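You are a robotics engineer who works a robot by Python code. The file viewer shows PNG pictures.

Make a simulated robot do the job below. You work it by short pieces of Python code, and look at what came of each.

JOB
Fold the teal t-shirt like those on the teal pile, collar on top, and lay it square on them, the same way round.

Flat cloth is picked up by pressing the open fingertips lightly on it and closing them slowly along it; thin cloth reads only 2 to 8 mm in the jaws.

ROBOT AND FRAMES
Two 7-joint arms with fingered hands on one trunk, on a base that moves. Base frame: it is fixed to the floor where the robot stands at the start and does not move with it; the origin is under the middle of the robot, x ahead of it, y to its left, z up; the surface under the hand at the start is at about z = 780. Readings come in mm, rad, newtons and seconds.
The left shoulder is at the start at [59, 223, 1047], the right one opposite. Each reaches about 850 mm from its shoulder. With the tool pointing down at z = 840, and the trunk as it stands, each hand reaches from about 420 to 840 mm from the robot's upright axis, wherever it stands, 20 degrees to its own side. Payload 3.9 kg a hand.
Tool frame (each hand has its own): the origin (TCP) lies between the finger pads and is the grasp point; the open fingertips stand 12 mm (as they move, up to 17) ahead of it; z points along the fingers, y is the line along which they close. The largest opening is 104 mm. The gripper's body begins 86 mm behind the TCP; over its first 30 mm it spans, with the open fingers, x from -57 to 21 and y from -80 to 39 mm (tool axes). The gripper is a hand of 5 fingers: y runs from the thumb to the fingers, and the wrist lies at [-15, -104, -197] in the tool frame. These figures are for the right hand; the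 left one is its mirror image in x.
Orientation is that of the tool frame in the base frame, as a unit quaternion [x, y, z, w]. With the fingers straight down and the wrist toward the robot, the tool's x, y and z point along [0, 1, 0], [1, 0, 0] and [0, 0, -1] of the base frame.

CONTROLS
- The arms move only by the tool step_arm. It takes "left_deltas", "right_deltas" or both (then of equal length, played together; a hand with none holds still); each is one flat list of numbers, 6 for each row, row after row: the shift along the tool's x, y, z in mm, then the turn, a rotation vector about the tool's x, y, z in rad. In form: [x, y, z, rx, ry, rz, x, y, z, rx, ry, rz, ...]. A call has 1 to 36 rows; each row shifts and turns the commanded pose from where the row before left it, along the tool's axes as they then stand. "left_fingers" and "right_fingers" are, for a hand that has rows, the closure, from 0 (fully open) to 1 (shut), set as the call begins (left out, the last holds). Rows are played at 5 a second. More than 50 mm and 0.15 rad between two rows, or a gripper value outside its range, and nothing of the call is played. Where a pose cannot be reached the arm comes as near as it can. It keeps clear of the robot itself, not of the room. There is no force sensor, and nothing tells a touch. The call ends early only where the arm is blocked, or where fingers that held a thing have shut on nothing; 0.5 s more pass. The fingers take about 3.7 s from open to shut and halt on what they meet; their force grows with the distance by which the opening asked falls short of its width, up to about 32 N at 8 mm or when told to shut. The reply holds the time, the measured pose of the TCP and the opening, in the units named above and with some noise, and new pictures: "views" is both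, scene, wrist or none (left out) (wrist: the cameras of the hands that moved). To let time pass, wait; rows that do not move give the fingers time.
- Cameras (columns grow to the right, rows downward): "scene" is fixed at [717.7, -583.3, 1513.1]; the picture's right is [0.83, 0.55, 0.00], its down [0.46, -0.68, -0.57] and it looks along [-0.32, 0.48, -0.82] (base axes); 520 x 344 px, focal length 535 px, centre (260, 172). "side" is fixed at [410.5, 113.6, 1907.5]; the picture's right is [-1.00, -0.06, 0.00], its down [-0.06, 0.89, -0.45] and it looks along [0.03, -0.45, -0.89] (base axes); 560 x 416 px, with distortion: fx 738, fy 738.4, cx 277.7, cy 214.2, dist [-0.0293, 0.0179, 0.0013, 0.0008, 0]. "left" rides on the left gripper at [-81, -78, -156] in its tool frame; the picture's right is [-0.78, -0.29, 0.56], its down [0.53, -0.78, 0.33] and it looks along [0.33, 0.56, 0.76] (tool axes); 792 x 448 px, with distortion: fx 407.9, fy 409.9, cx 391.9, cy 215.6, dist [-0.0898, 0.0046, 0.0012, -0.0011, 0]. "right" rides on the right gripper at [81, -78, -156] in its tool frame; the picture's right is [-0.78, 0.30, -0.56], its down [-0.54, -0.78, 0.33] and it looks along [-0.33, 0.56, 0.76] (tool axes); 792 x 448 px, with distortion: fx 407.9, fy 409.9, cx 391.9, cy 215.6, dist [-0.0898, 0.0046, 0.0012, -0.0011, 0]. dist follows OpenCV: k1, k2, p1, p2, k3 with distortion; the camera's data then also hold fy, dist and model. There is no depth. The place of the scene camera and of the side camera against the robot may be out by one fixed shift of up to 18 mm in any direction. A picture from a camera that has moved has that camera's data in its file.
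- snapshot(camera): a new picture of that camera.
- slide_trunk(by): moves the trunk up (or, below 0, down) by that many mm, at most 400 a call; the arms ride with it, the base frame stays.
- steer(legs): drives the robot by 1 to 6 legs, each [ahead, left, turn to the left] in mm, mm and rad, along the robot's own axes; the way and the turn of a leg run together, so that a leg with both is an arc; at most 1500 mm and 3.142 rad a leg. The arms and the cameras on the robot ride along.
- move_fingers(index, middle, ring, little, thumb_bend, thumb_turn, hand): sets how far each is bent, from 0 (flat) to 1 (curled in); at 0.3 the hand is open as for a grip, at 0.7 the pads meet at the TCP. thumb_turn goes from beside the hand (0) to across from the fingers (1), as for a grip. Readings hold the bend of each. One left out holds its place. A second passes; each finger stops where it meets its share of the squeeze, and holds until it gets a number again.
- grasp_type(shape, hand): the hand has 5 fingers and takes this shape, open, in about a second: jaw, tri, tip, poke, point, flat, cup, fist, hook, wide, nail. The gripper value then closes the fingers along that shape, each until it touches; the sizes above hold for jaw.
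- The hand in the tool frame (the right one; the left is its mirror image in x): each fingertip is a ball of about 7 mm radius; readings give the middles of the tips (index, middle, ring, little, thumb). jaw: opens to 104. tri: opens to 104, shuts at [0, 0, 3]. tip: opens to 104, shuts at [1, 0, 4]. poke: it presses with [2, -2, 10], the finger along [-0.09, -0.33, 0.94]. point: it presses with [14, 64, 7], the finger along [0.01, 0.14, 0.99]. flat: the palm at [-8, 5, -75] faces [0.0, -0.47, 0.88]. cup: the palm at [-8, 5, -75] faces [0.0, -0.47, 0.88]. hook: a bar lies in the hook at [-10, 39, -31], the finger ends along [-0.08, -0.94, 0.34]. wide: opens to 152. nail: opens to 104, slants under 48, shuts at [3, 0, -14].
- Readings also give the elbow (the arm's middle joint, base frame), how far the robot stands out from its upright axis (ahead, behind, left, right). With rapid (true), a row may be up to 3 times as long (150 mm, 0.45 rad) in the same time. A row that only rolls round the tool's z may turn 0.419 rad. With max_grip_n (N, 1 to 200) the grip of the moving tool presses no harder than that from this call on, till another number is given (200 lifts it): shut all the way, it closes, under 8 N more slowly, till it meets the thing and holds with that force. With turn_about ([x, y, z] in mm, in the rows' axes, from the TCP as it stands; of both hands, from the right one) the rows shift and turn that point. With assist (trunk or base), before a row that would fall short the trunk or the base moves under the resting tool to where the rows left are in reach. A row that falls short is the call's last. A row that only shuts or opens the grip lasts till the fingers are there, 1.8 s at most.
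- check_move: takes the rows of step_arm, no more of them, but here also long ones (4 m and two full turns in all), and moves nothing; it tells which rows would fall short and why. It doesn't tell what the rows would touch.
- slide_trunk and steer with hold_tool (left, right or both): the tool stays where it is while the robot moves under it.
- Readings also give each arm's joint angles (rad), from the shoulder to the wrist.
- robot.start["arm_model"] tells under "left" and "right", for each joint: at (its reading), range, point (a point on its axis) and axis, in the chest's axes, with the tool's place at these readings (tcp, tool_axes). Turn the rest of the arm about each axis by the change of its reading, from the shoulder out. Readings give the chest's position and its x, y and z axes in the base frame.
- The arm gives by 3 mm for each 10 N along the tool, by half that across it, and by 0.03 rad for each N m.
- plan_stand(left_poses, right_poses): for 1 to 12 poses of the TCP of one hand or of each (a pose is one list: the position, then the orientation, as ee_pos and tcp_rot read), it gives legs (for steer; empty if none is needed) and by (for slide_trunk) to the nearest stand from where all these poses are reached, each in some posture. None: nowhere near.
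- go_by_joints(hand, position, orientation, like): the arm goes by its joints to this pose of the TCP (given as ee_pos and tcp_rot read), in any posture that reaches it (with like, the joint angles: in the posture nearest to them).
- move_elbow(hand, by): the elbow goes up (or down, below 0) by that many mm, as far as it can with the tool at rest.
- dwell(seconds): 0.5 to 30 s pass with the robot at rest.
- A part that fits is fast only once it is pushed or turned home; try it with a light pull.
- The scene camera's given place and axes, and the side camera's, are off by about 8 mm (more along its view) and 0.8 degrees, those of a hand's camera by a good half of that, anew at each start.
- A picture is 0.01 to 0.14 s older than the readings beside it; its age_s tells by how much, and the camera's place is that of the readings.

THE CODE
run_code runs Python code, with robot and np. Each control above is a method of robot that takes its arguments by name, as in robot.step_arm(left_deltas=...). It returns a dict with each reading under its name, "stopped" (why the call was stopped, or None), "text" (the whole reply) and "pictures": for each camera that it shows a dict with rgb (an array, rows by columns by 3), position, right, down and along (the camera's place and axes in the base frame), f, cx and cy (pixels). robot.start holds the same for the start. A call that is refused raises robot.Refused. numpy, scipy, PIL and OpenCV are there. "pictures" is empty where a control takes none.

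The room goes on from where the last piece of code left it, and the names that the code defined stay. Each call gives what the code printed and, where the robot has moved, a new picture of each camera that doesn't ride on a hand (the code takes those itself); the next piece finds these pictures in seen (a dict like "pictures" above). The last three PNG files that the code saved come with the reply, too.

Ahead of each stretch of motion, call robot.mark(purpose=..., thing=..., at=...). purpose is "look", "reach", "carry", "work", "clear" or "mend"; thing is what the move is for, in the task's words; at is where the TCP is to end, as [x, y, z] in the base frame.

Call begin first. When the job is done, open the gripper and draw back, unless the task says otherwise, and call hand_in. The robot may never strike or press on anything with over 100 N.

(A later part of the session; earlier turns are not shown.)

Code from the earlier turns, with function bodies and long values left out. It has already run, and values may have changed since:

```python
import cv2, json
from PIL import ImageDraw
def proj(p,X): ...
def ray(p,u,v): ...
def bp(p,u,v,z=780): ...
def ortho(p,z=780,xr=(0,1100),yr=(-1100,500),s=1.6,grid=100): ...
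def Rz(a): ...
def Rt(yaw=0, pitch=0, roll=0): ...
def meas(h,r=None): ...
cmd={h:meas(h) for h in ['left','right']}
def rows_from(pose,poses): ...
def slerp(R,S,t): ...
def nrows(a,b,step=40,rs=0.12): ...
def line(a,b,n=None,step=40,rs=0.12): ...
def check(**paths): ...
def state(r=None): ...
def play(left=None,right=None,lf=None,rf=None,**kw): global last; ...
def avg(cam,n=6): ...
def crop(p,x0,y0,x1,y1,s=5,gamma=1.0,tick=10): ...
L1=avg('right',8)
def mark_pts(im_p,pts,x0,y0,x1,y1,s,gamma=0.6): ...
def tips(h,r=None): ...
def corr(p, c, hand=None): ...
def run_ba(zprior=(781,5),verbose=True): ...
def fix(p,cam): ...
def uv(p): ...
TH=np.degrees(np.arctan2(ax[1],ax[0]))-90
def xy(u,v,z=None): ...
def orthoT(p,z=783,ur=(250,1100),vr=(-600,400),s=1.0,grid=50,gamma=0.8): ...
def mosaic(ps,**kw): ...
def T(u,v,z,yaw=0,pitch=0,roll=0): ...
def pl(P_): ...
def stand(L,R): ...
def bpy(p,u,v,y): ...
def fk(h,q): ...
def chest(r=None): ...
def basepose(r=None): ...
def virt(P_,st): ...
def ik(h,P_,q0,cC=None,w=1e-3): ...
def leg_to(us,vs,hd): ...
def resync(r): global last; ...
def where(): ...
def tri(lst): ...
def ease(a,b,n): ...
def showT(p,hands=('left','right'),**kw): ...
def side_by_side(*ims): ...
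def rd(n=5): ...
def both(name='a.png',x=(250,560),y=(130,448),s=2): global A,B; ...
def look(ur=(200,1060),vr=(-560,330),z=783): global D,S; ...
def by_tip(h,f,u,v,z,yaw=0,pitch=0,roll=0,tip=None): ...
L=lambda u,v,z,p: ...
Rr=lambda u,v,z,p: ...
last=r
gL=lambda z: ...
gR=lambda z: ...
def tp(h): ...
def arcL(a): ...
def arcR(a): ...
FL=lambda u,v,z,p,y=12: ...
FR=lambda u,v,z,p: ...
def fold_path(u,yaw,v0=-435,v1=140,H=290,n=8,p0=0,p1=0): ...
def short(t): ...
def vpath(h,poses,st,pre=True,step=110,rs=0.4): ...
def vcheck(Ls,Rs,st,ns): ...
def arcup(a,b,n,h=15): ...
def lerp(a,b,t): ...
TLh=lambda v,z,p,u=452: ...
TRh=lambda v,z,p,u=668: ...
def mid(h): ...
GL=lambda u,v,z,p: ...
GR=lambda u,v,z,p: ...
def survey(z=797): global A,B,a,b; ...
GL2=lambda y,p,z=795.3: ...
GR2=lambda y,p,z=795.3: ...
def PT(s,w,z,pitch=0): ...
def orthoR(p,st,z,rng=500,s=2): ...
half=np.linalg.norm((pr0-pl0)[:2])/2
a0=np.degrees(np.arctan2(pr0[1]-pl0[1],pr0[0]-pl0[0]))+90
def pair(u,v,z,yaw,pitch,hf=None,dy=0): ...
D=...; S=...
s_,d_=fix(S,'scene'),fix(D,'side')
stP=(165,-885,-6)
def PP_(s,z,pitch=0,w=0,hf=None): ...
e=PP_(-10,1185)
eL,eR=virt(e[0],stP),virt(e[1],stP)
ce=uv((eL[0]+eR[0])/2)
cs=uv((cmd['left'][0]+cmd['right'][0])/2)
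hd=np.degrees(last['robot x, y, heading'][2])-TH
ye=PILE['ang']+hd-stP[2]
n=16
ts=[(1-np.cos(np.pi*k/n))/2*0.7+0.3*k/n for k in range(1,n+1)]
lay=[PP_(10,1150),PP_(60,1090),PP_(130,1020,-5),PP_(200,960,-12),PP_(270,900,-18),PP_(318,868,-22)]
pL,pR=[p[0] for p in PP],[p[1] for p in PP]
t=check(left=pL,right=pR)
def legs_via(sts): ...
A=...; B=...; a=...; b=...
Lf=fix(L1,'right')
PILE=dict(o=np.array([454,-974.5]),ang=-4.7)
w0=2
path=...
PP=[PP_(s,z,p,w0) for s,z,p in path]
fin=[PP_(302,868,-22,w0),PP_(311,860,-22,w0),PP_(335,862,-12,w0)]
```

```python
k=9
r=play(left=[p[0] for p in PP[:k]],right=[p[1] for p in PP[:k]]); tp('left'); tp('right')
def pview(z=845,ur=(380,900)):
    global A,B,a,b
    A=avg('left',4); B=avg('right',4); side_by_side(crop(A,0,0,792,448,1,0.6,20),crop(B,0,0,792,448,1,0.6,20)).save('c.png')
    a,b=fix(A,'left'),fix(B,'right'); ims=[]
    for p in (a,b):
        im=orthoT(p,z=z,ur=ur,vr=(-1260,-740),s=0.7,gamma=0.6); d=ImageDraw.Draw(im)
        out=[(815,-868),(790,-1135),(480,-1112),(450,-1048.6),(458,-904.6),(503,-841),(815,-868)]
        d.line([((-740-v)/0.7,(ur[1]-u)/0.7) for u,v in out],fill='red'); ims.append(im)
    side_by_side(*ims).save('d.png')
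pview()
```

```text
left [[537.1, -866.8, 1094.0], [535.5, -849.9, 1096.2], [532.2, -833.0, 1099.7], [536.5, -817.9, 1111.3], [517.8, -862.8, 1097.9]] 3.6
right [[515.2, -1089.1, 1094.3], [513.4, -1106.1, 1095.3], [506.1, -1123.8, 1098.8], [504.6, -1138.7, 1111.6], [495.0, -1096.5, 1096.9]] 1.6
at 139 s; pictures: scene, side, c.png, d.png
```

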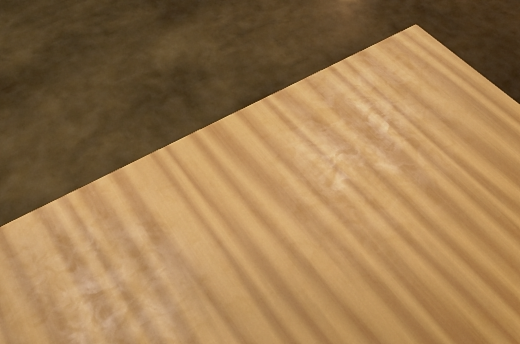

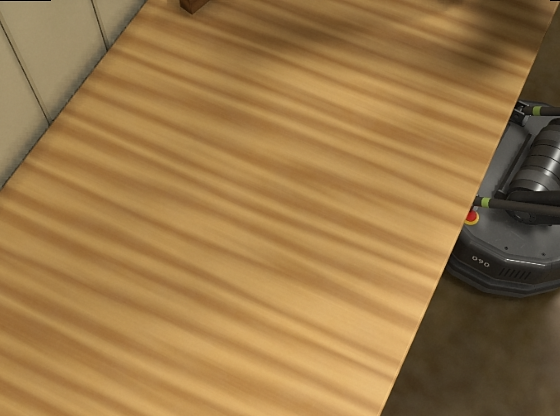

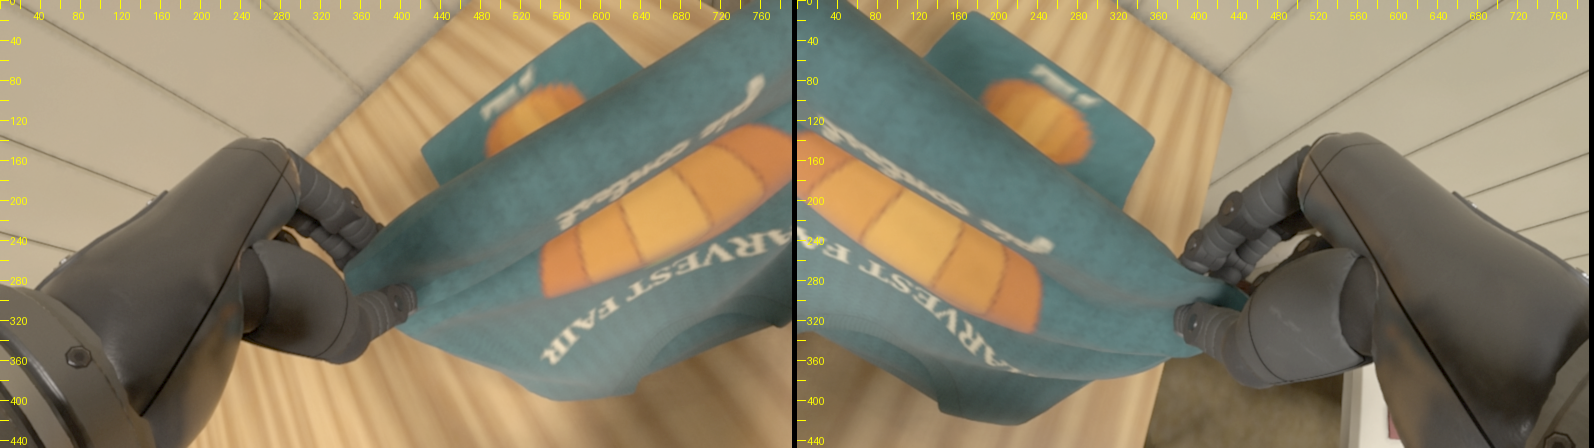

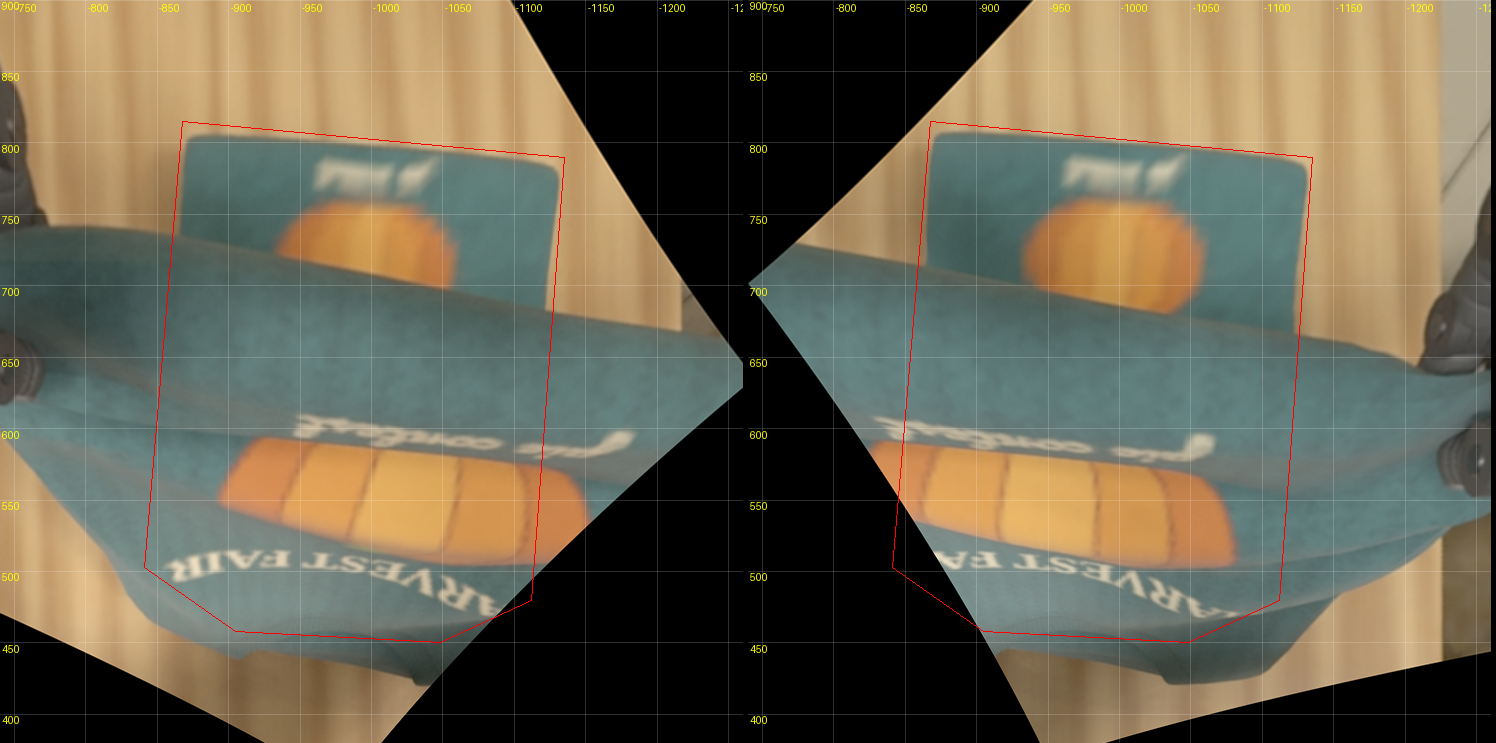

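```python
r=play(left=[p[0] for p in PP[9:15]],right=[p[1] for p in PP[9:15]]); tp('left'); tp('right'); pview()
```

```text
left [[655.0, -876.3, 978.3], [654.0, -859.4, 981.1], [651.5, -842.6, 985.4], [657.8, -827.8, 996.4], [636.8, -872.4, 985.6]] 3.6
right [[633.5, -1098.1, 980.0], [632.9, -1115.2, 980.1], [626.2, -1133.0, 984.5], [626.9, -1148.1, 997.0], [615.0, -1105.7, 985.1]] 1.6
at 143 s; pictures: scene, side, c.png, d.png
```

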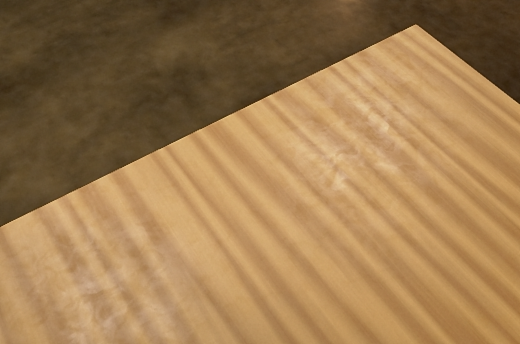

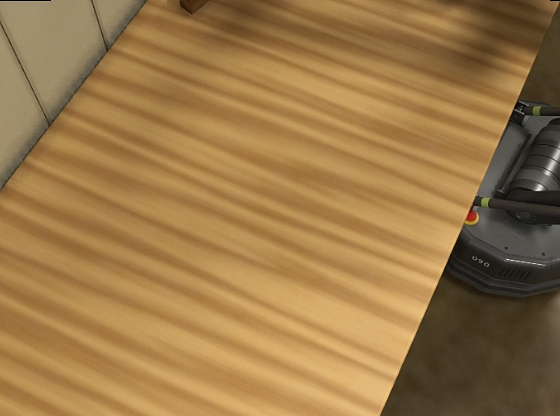

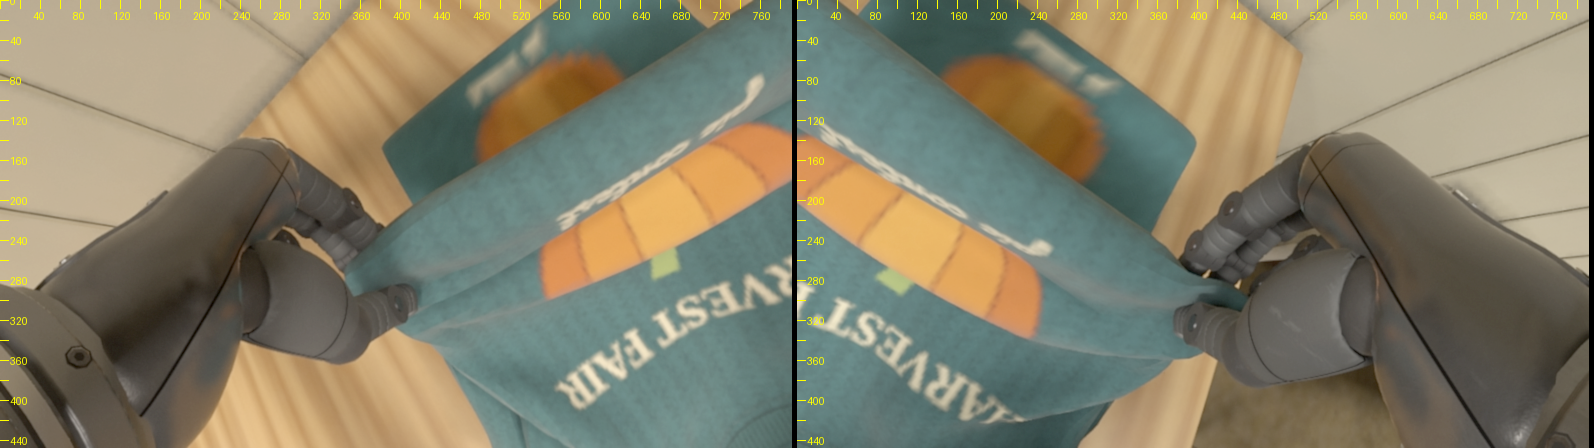

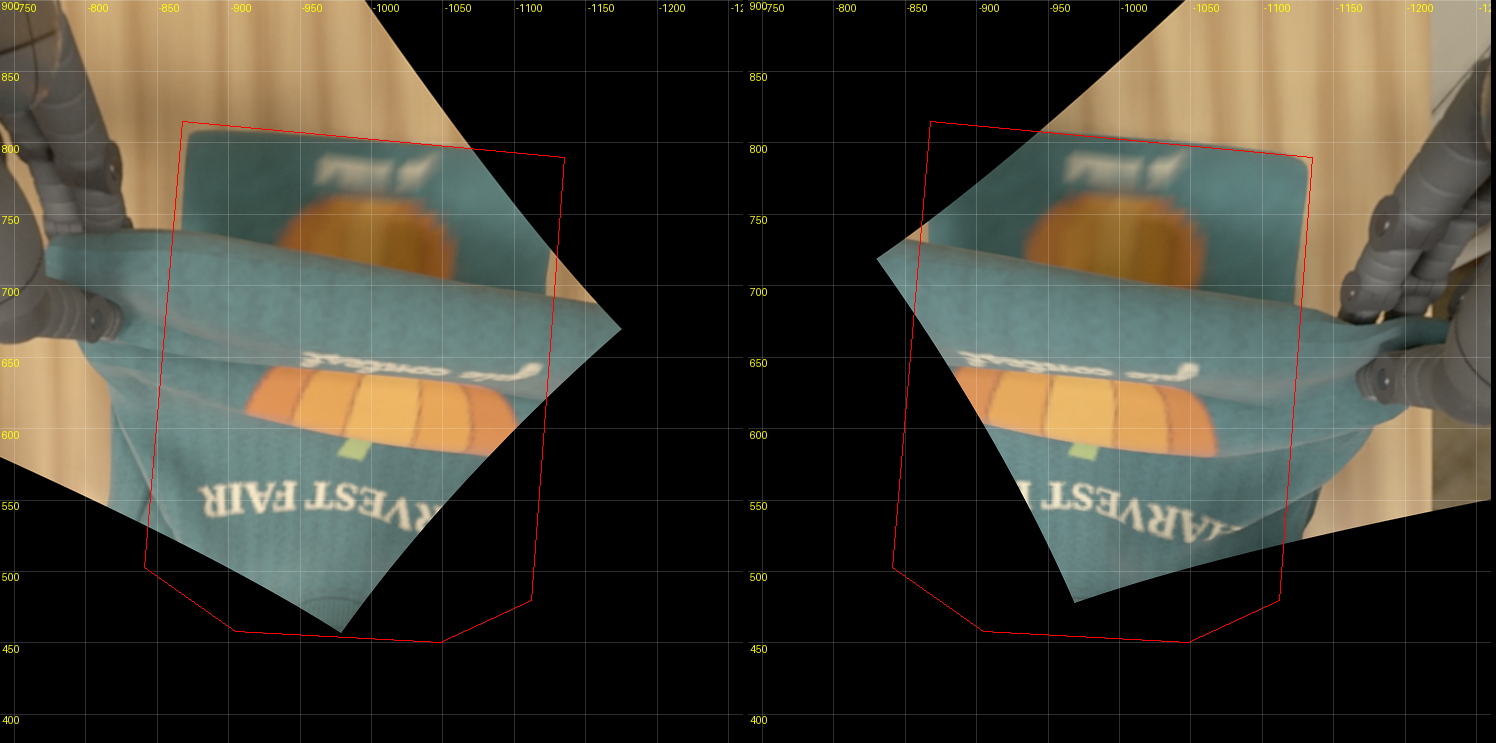

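```python
path2=[(198,982,-10,1),(214,978,-11,0),(230,973,-12,-1),(246,966,-13,-2),(261,956,-15,-2),(274,943,-17,-2),(285,928,-18,-2),(294,912,-20,-2),(301,896,-21,-2)]
PP=[PP_(s,z,p,w) for s,z,p,w in path2]
print(short(check(left=[p[0] for p in PP+fin],right=[p[1] for p in PP+fin])))
r=play(left=[p[0] for p in PP],right=[p[1] for p in PP]); tp('left'); tp('right'); pview(z=850)
```

```text
every row is in reach
left [[772.0, -889.7, 886.1], [771.5, -872.9, 889.3], [769.7, -856.2, 894.3], [777.8, -841.5, 904.2], [754.8, -886.1, 896.3]] 3.6
right [[750.4, -1112.3, 889.7], [749.8, -1129.4, 889.5], [743.9, -1147.3, 894.5], [746.7, -1162.7, 906.4], [733.1, -1118.8, 898.2]] 1.6
at 146 s; pictures: scene, side, c.png, d.png
```

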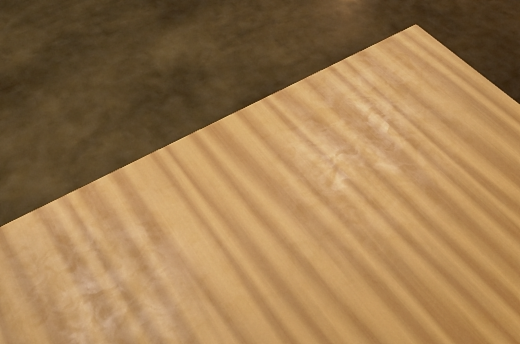

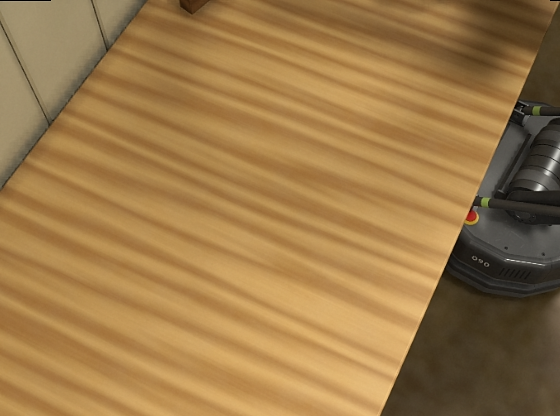

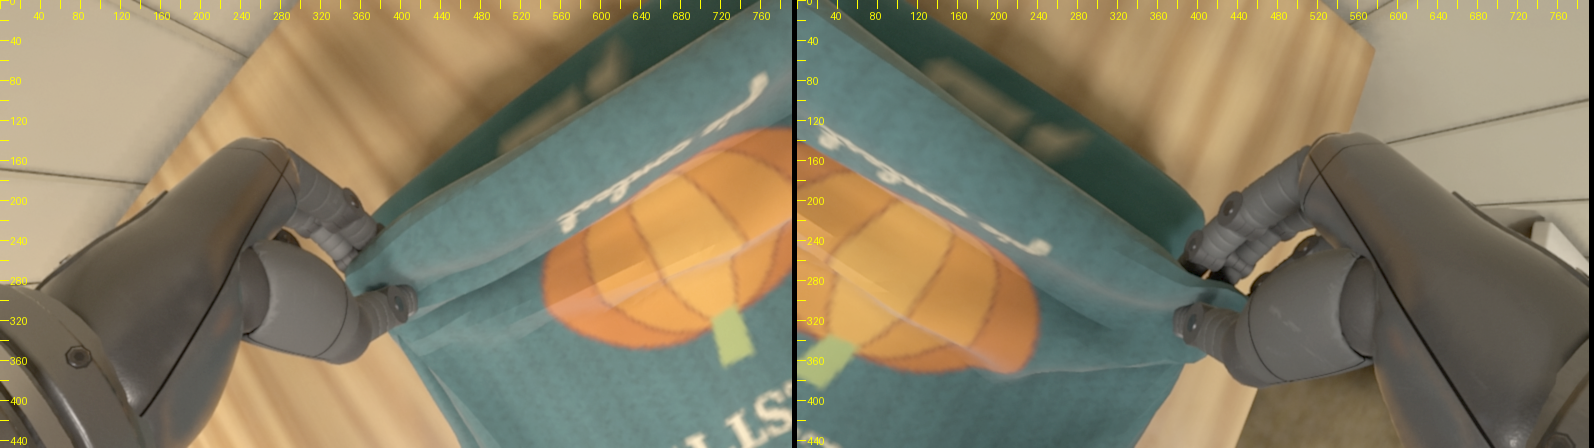

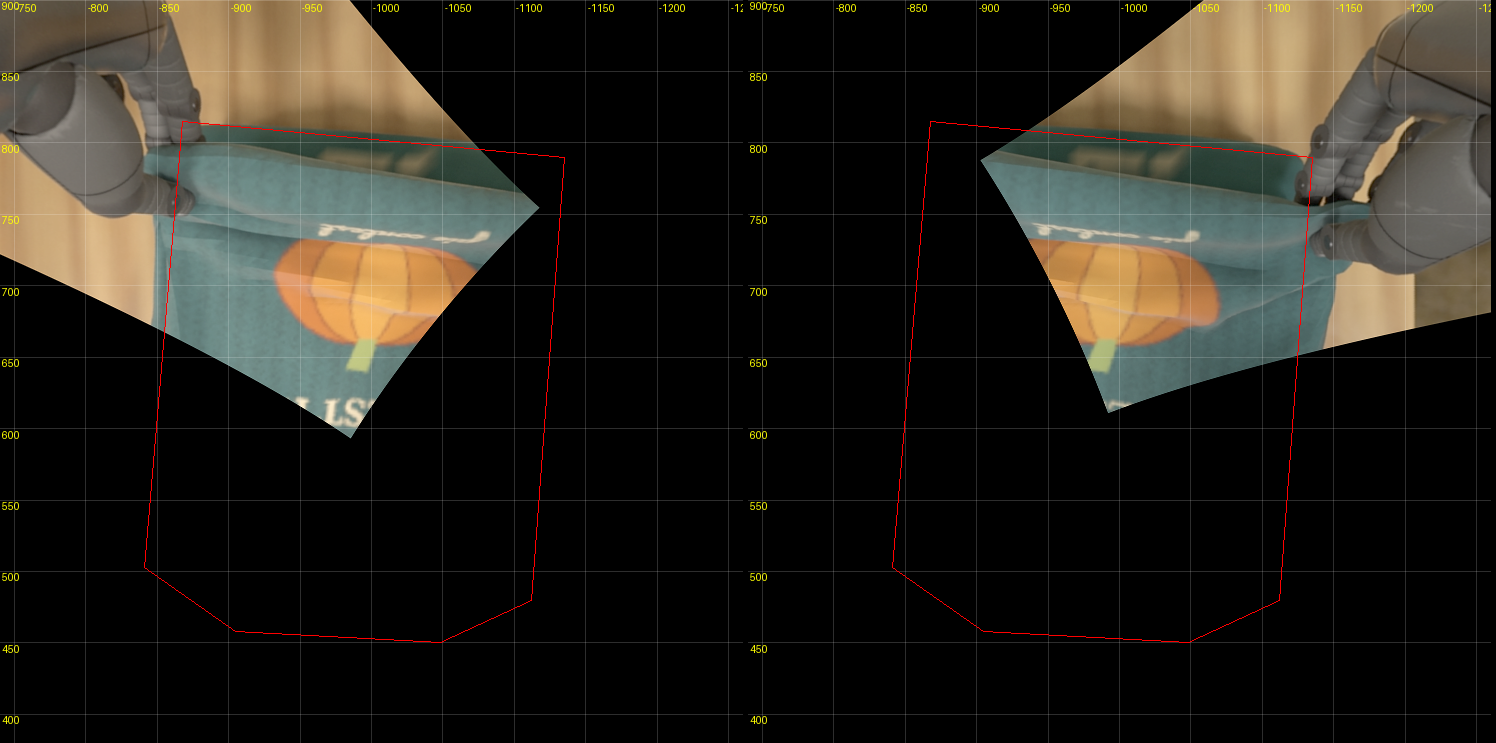

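```python
path3=[(307,882,-22,-1),(312,870,-23,-1),(315,861,-24,-1)]
PP=[PP_(s,z,p,w) for s,z,p,w in path3]
rel=[PP_(315+2.2*k,861+0.9*k,-24+1.6*k,-1) for k in range(1,9)]
t=check(left=[p[0] for p in PP+rel],right=[p[1] for p in PP+rel]); print(short(t))
if t.startswith('every'):
    r=play(left=[p[0] for p in PP],right=[p[1] for p in PP]); tp('left'); tp('right')
    robot.mark(purpose='clear',thing='let go of the teal t-shirt on the pile',at=PP_(333,868)[0][0].tolist())
    r=play(left=[p[0] for p in rel],right=[p[1] for p in rel],lf=0.55,rf=0.55); tp('left'); tp('right'); pview(z=855)
```

```text
every row is in reach
left [[785.5, -890.5, 851.4], [785.1, -873.7, 854.6], [783.6, -857.0, 859.8], [792.2, -842.4, 869.4], [768.8, -886.9, 862.4]] 3.6
right [[763.9, -1112.0, 854.9], [763.2, -1129.1, 854.7], [757.6, -1147.0, 860.0], [760.9, -1162.5, 871.6], [747.0, -1118.5, 864.3]] 1.6
left [[823.3, -894.9, 859.3], [824.5, -877.4, 859.6], [828.6, -862.5, 863.2], [834.2, -847.6, 874.0], [763.0, -881.7, 871.4]] 47.2
right [[805.8, -1117.4, 858.4], [802.7, -1135.1, 857.8], [802.1, -1152.0, 861.4], [805.5, -1167.2, 873.5], [744.8, -1117.2, 871.5]] 47.6
at 150 s; pictures: scene, side, c.png, d.png
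```

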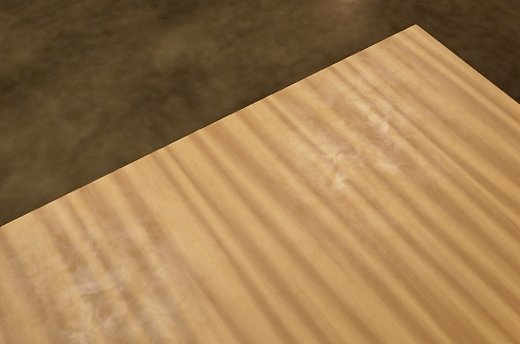

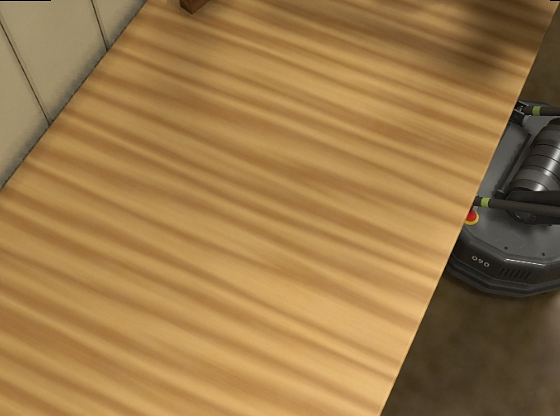

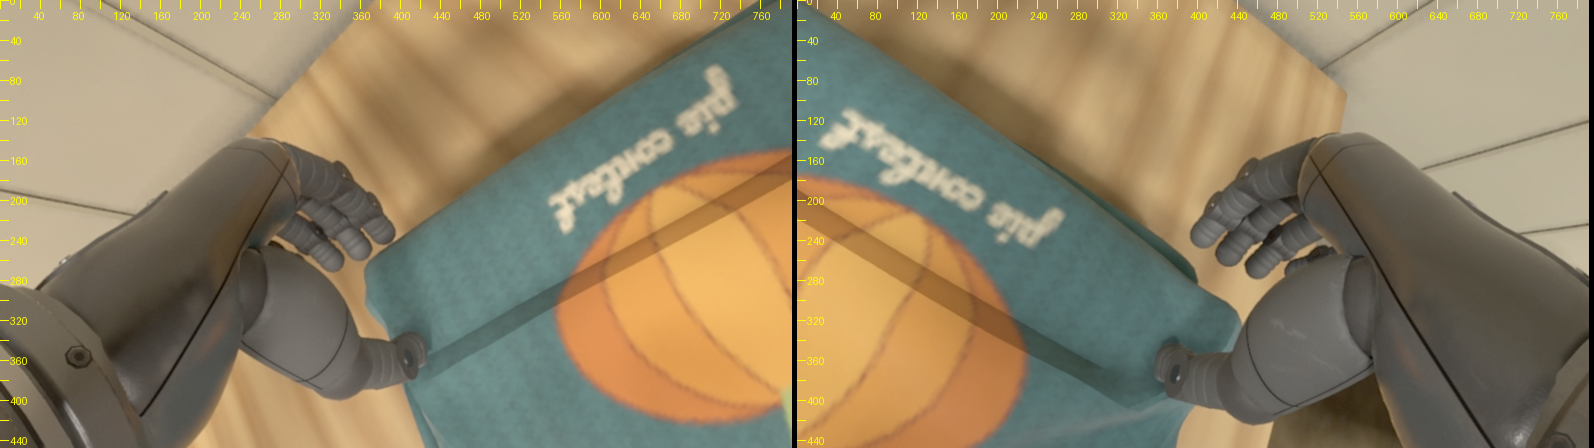

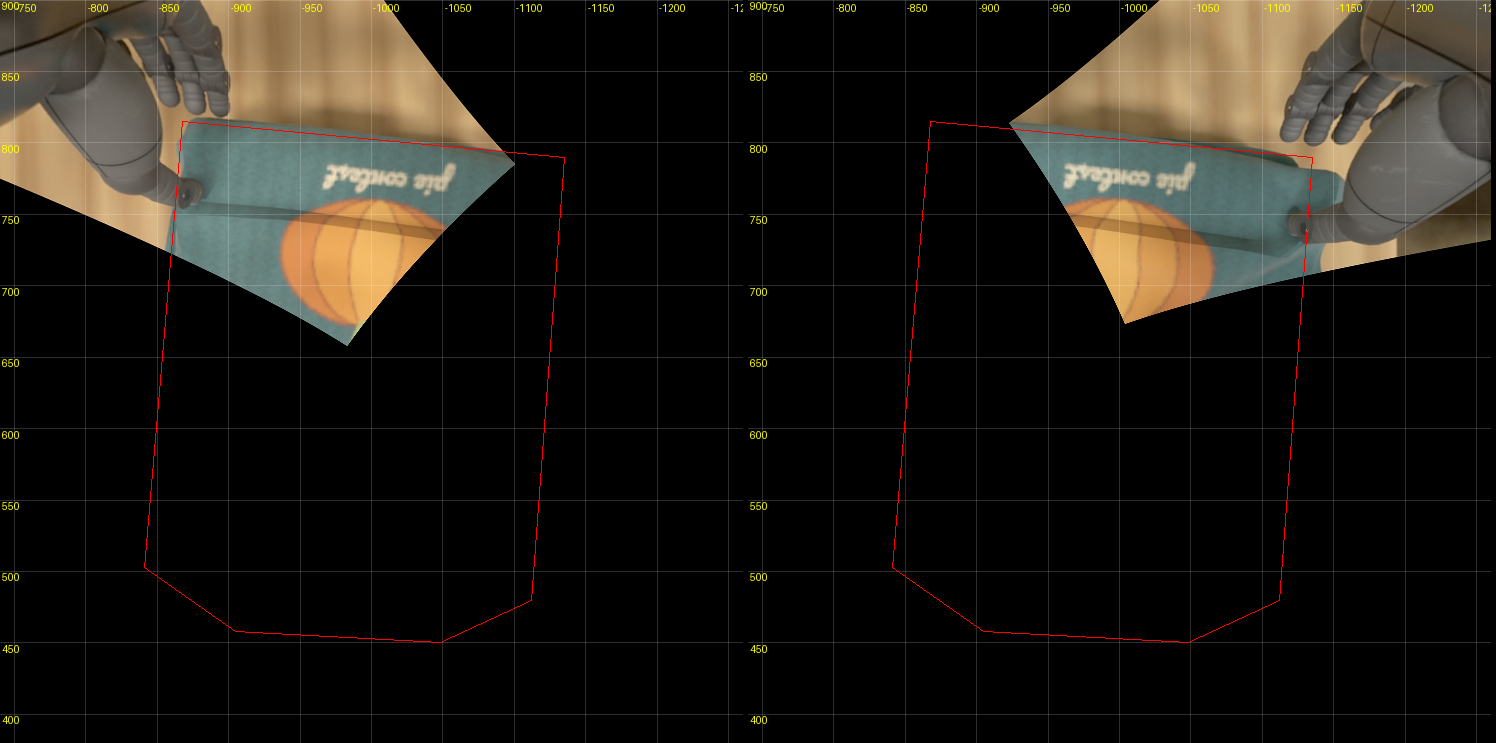

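```python
up=[PP_(334,880,-10,-1),PP_(334,902,-8,-1)]
e=PP_(30,1090,0,0,hf=165)
robot.mark(purpose='clear',thing='draw back from the teal pile',at=e[0][0].tolist())
pL=[p[0] for p in up]+arcup(up[-1][0],e[0],13,35); pR=[p[1] for p in up]+arcup(up[-1][1],e[1],13,35)
t=check(left=pL,right=pR); print(short(t))
if t.startswith('every'):
    r=play(left=pL,right=pR,lf=0,rf=0,max_grip_n=200); where(); pview(z=855)
    crop(A,300,0,792,448,3,0.65,20).save('e.png')
```

```text
every row is in reach
stand [ 172.1 -883. ] -5.35 | L [ 497.5 -813.2] 1090.0 | R [  471.5 -1141.9] 1091.6
at 155 s; pictures: scene, side, c.png, d.png, e.png
```

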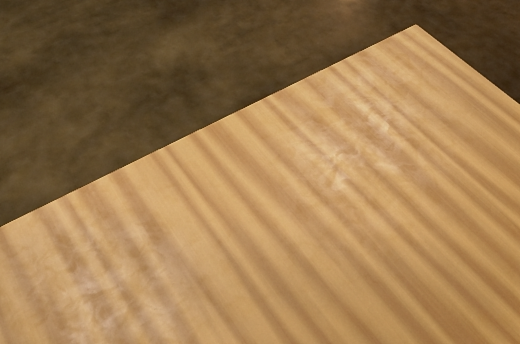

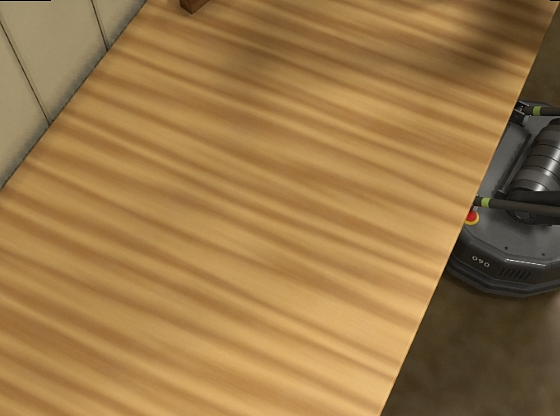

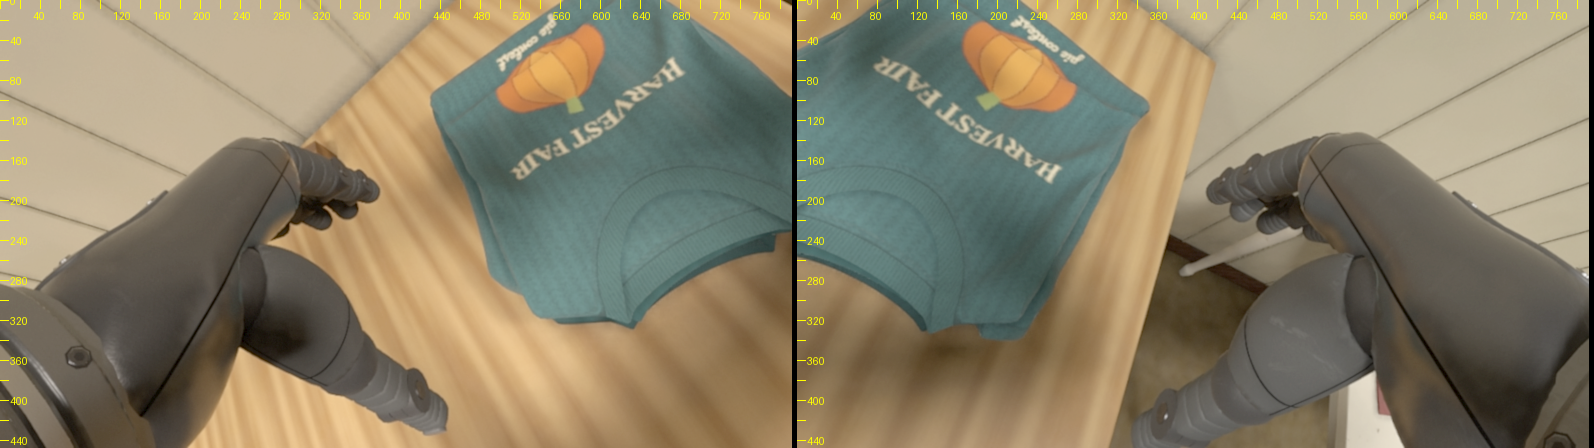

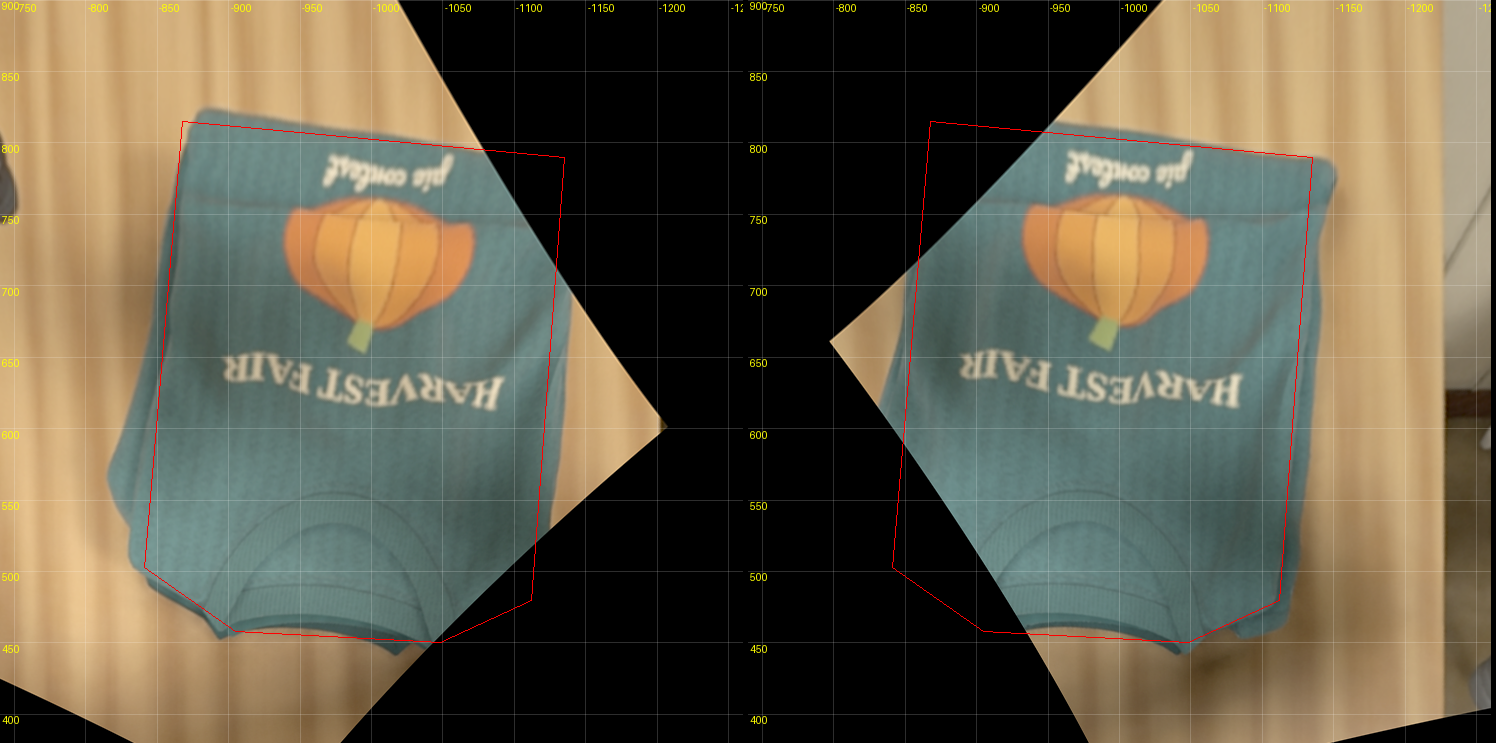

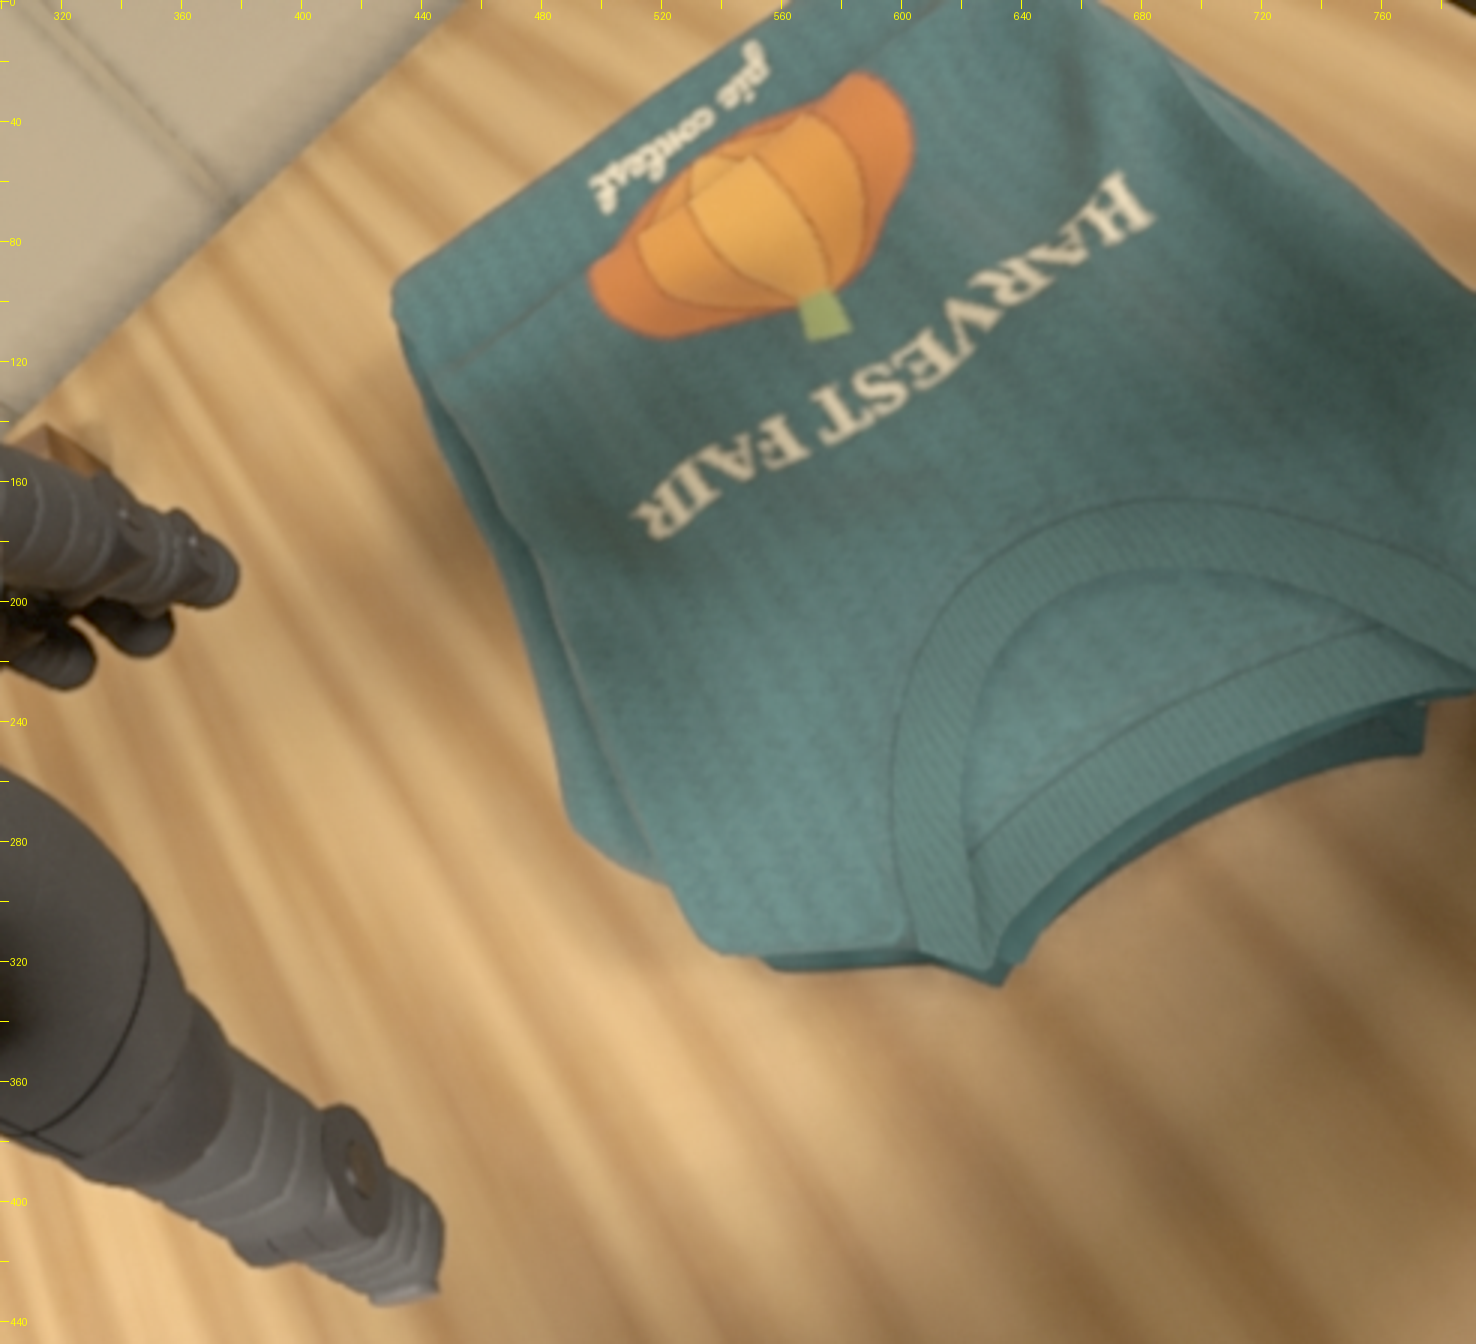

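```python
A=avg('left',10); B=avg('right',10); a,b=fix(A,'left'),fix(B,'right')
def sw(p):
    an=np.radians(PILE['ang']); d=np.array(p[:2])-PILE['o']; return np.round([d@[np.cos(an),np.sin(an)],d@[-np.sin(an),np.cos(an)]],0)
zs=np.arange(825,900,1.5); ur=(430,830); vr=(-1170,-800); cs_=[]
for z in zs:
    i1=np.array(orthoT(a,z=z,ur=ur,vr=vr,s=1,grid=0)).astype(np.float32); i2=np.array(orthoT(b,z=z,ur=ur,vr=vr,s=1,grid=0)).astype(np.float32)
    g=[i.mean(-1) for i in (i1,i2)]; g=[cv2.GaussianBlur(x,(0,0),1)-cv2.GaussianBlur(x,(0,0),5) for x in g]
    f=lambda x: cv2.GaussianBlur(x,(0,0),10)
    cs_.append(f(g[0]*g[1])/np.sqrt(f(g[0]**2)*f(g[1]**2)+1e-4))
cs_=np.array(cs_); Z=zs[cs_.argmax(0)]; C=cs_.max(0)
print('     ',list(range(-900,-1101,-25)))
for u in range(790,460,-25): print(u,[int(Z[ur[1]-u,vr[1]-v]) if C[ur[1]-u,vr[1]-v]>0.6 else '   ' for v in range(-900,-1101,-25)])
for z in (840,855):
    print(z,'left',[sw(uv(bp(a,*p,z))).tolist() for p in [(430,100),(450,160),(470,205),(489,271),(522,296),(538,317),(628,322)]])
side_by_side(crop(A,420,80,660,340,3,0.6,20),crop(B,110,80,370,350,3,0.6,20)).save('c.png')
```

```text
[-900, -925, -950, -975, -1000, -1025, -1050, -1075, -1100]
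790 ['   ', '   ', '   ', 864, 861, '   ', '   ', '   ', '   ']
765 ['   ', '   ', 865, 867, 864, 864, 870, '   ', '   ']
740 ['   ', '   ', 870, 868, 865, '   ', '   ', '   ', '   ']
715 ['   ', 868, 867, 862, 865, 871, 876, '   ', '   ']
690 [867, 870, 864, 862, 861, '   ', 873, '   ', '   ']
665 [874, 876, 870, 865, 861, 867, 867, 862, 870]
640 [876, 877, 870, 867, 864, 870, 870, 871, 871]
615 [876, 877, 870, 865, 864, 871, 870, 870, 870]
590 [882, 879, '   ', 864, 865, 871, 871, 868, 867]
565 ['   ', 880, '   ', '   ', 864, 870, 837, 862, '   ']
540 ['   ', '   ', 865, 855, 855, 864, 864, 862, '   ']
515 ['   ', '   ', 855, 853, 850, 852, 856, '   ', '   ']
490 ['   ', '   ', 825, 825, 852, 852, '   ', '   ', '   ']
465 ['   ', '   ', 825, 825, '   ', '   ', '   ', '   ', '   ']
840 left [[368.0, 130.0], [262.0, 148.0], [191.0, 154.0], [110.0, 171.0], [68.0, 153.0], [43.0, 149.0], [0.0, 81.0]]
855 left [[353.0, 128.0], [250.0, 146.0], [182.0, 152.0], [104.0, 168.0], [64.0, 150.0], [39.0, 147.0], [-2.0, 81.0]]
at 158 s; pictures: c.png
```

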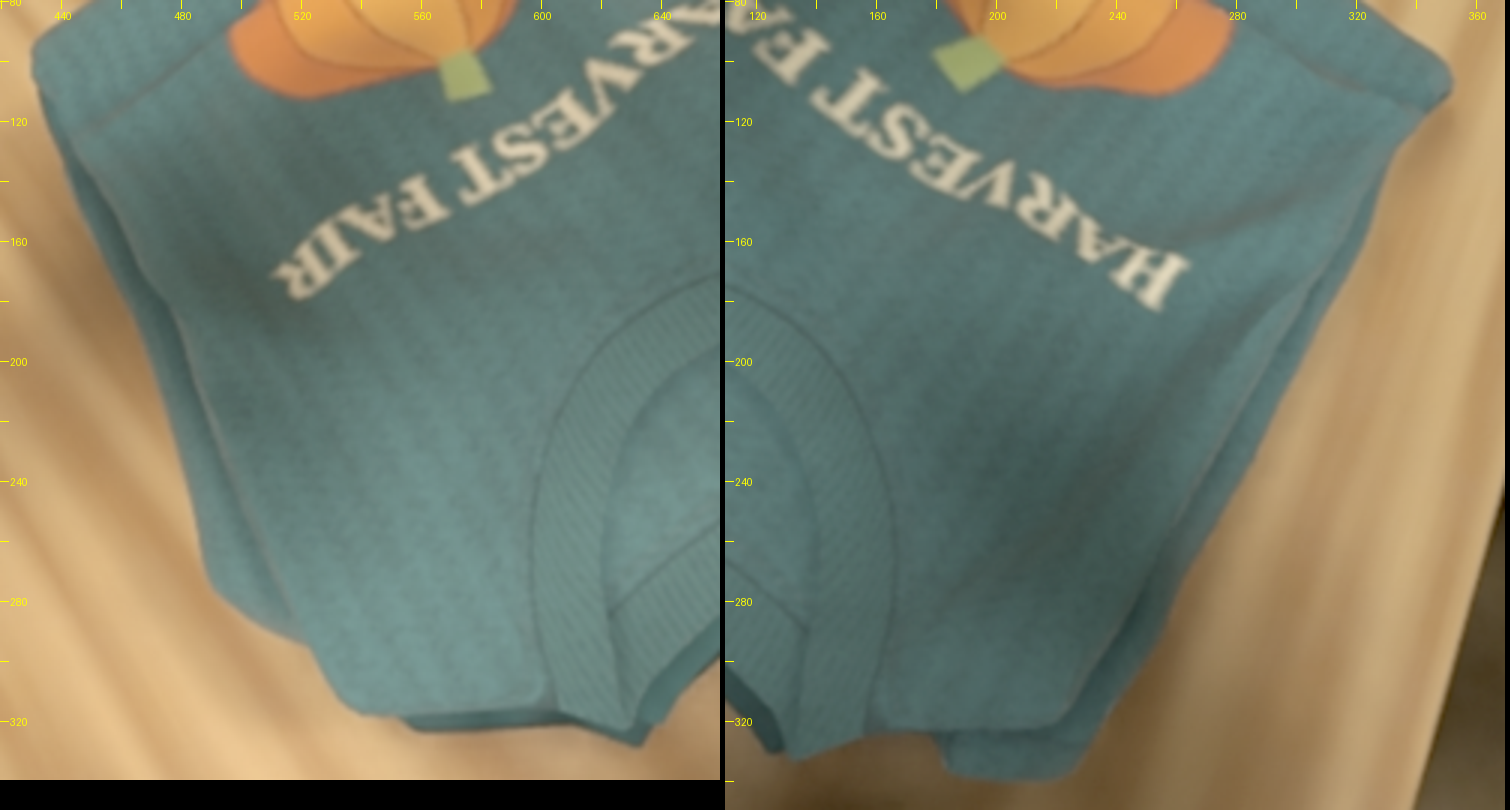

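```python
def SW(s,w):
    an=np.radians(PILE['ang']); return PILE['o']+s*np.array([np.cos(an),np.sin(an)])+w*np.array([-np.sin(an),np.cos(an)])
tipL=np.array(last['left_fingertips'][1])
def TK(s,w,z,p=18): q=SW(s,w); return by_tip('left',1,q[0],q[1],z,PILE['ang']-90,p,tip=tipL)
robot.mark(purpose='mend',thing='tuck in the hem corner of the teal t-shirt',at=TK(115,150,850)[0].tolist())
pL=ease(cmd['left'],TK(115,222,875),16)
t=check(left=pL+[TK(115,195,850),TK(115,148,850)]); print(short(t))
if t.startswith('every'):
    r=play(left=pL); tp('left'); A2=avg('left',8); crop(A2,0,0,792,448,2,0.6,20).save('c.png')
    showT(fix(A2,'left'),hands=('left',),z=850,ur=(400,850),vr=(-1000,-700),s=0.5,gamma=0.6).save('d.png')
```

```text
left hand would fall short: row 4, 5, 6, 7, 8, 9, 10, 11, 12, 13, 14, 16 (row 4: joint 4 at its end (1 is at the shoulder); short by 17.0 mm and 0.105 rad; another posture of the arm reaches the last pose; with assist the robot looks for a place from which the rows are in reach)
at 159 s; pictures: scene, side
```

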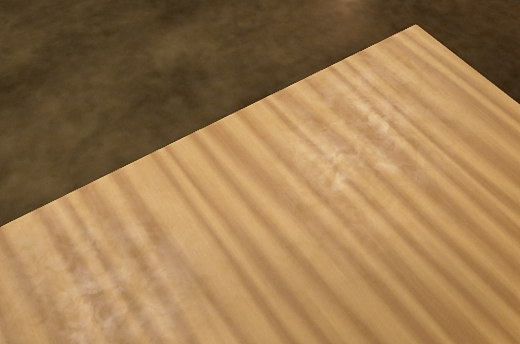

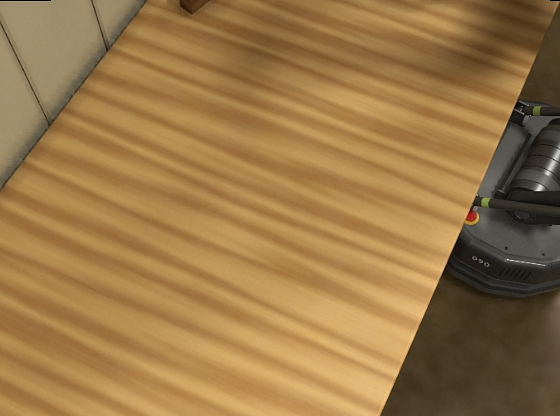

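```python
e=TK(115,222,875); p0=cmd['left'][0]; n=16; pL=[]
for k in range(1,n+1):
    t=k/n; te=(1-np.cos(np.pi*t))/2*0.6+0.4*t
    pos=p0+(e[0]-p0)*te+xy(45,0,0)*np.sin(np.pi*t)
    pL.append((pos,Rt(TH+lerp(PILE['ang']+96-a0,PILE['ang']-90,t),18*max(0,(t-0.4)/0.6))))
t=check(left=pL+[TK(115,195,850),TK(115,148,850)]); print(short(t))
if t.startswith('every'):
    r=play(left=pL); tp('left'); A2=avg('left',8); crop(A2,0,0,792,448,2,0.6,20).save('c.png')
    showT(fix(A2,'left'),hands=('left',),z=850,ur=(400,850),vr=(-1000,-700),s=0.5,gamma=0.6).save('d.png')
```

```text
every row is in reach
left [[569.9, -760.1, 876.5], [587.1, -762.4, 874.8], [602.5, -763.3, 880.0], [619.6, -755.7, 896.9], [585.6, -648.4, 841.2]] 104.0
at 165 s; pictures: scene, side, c.png, d.png
```

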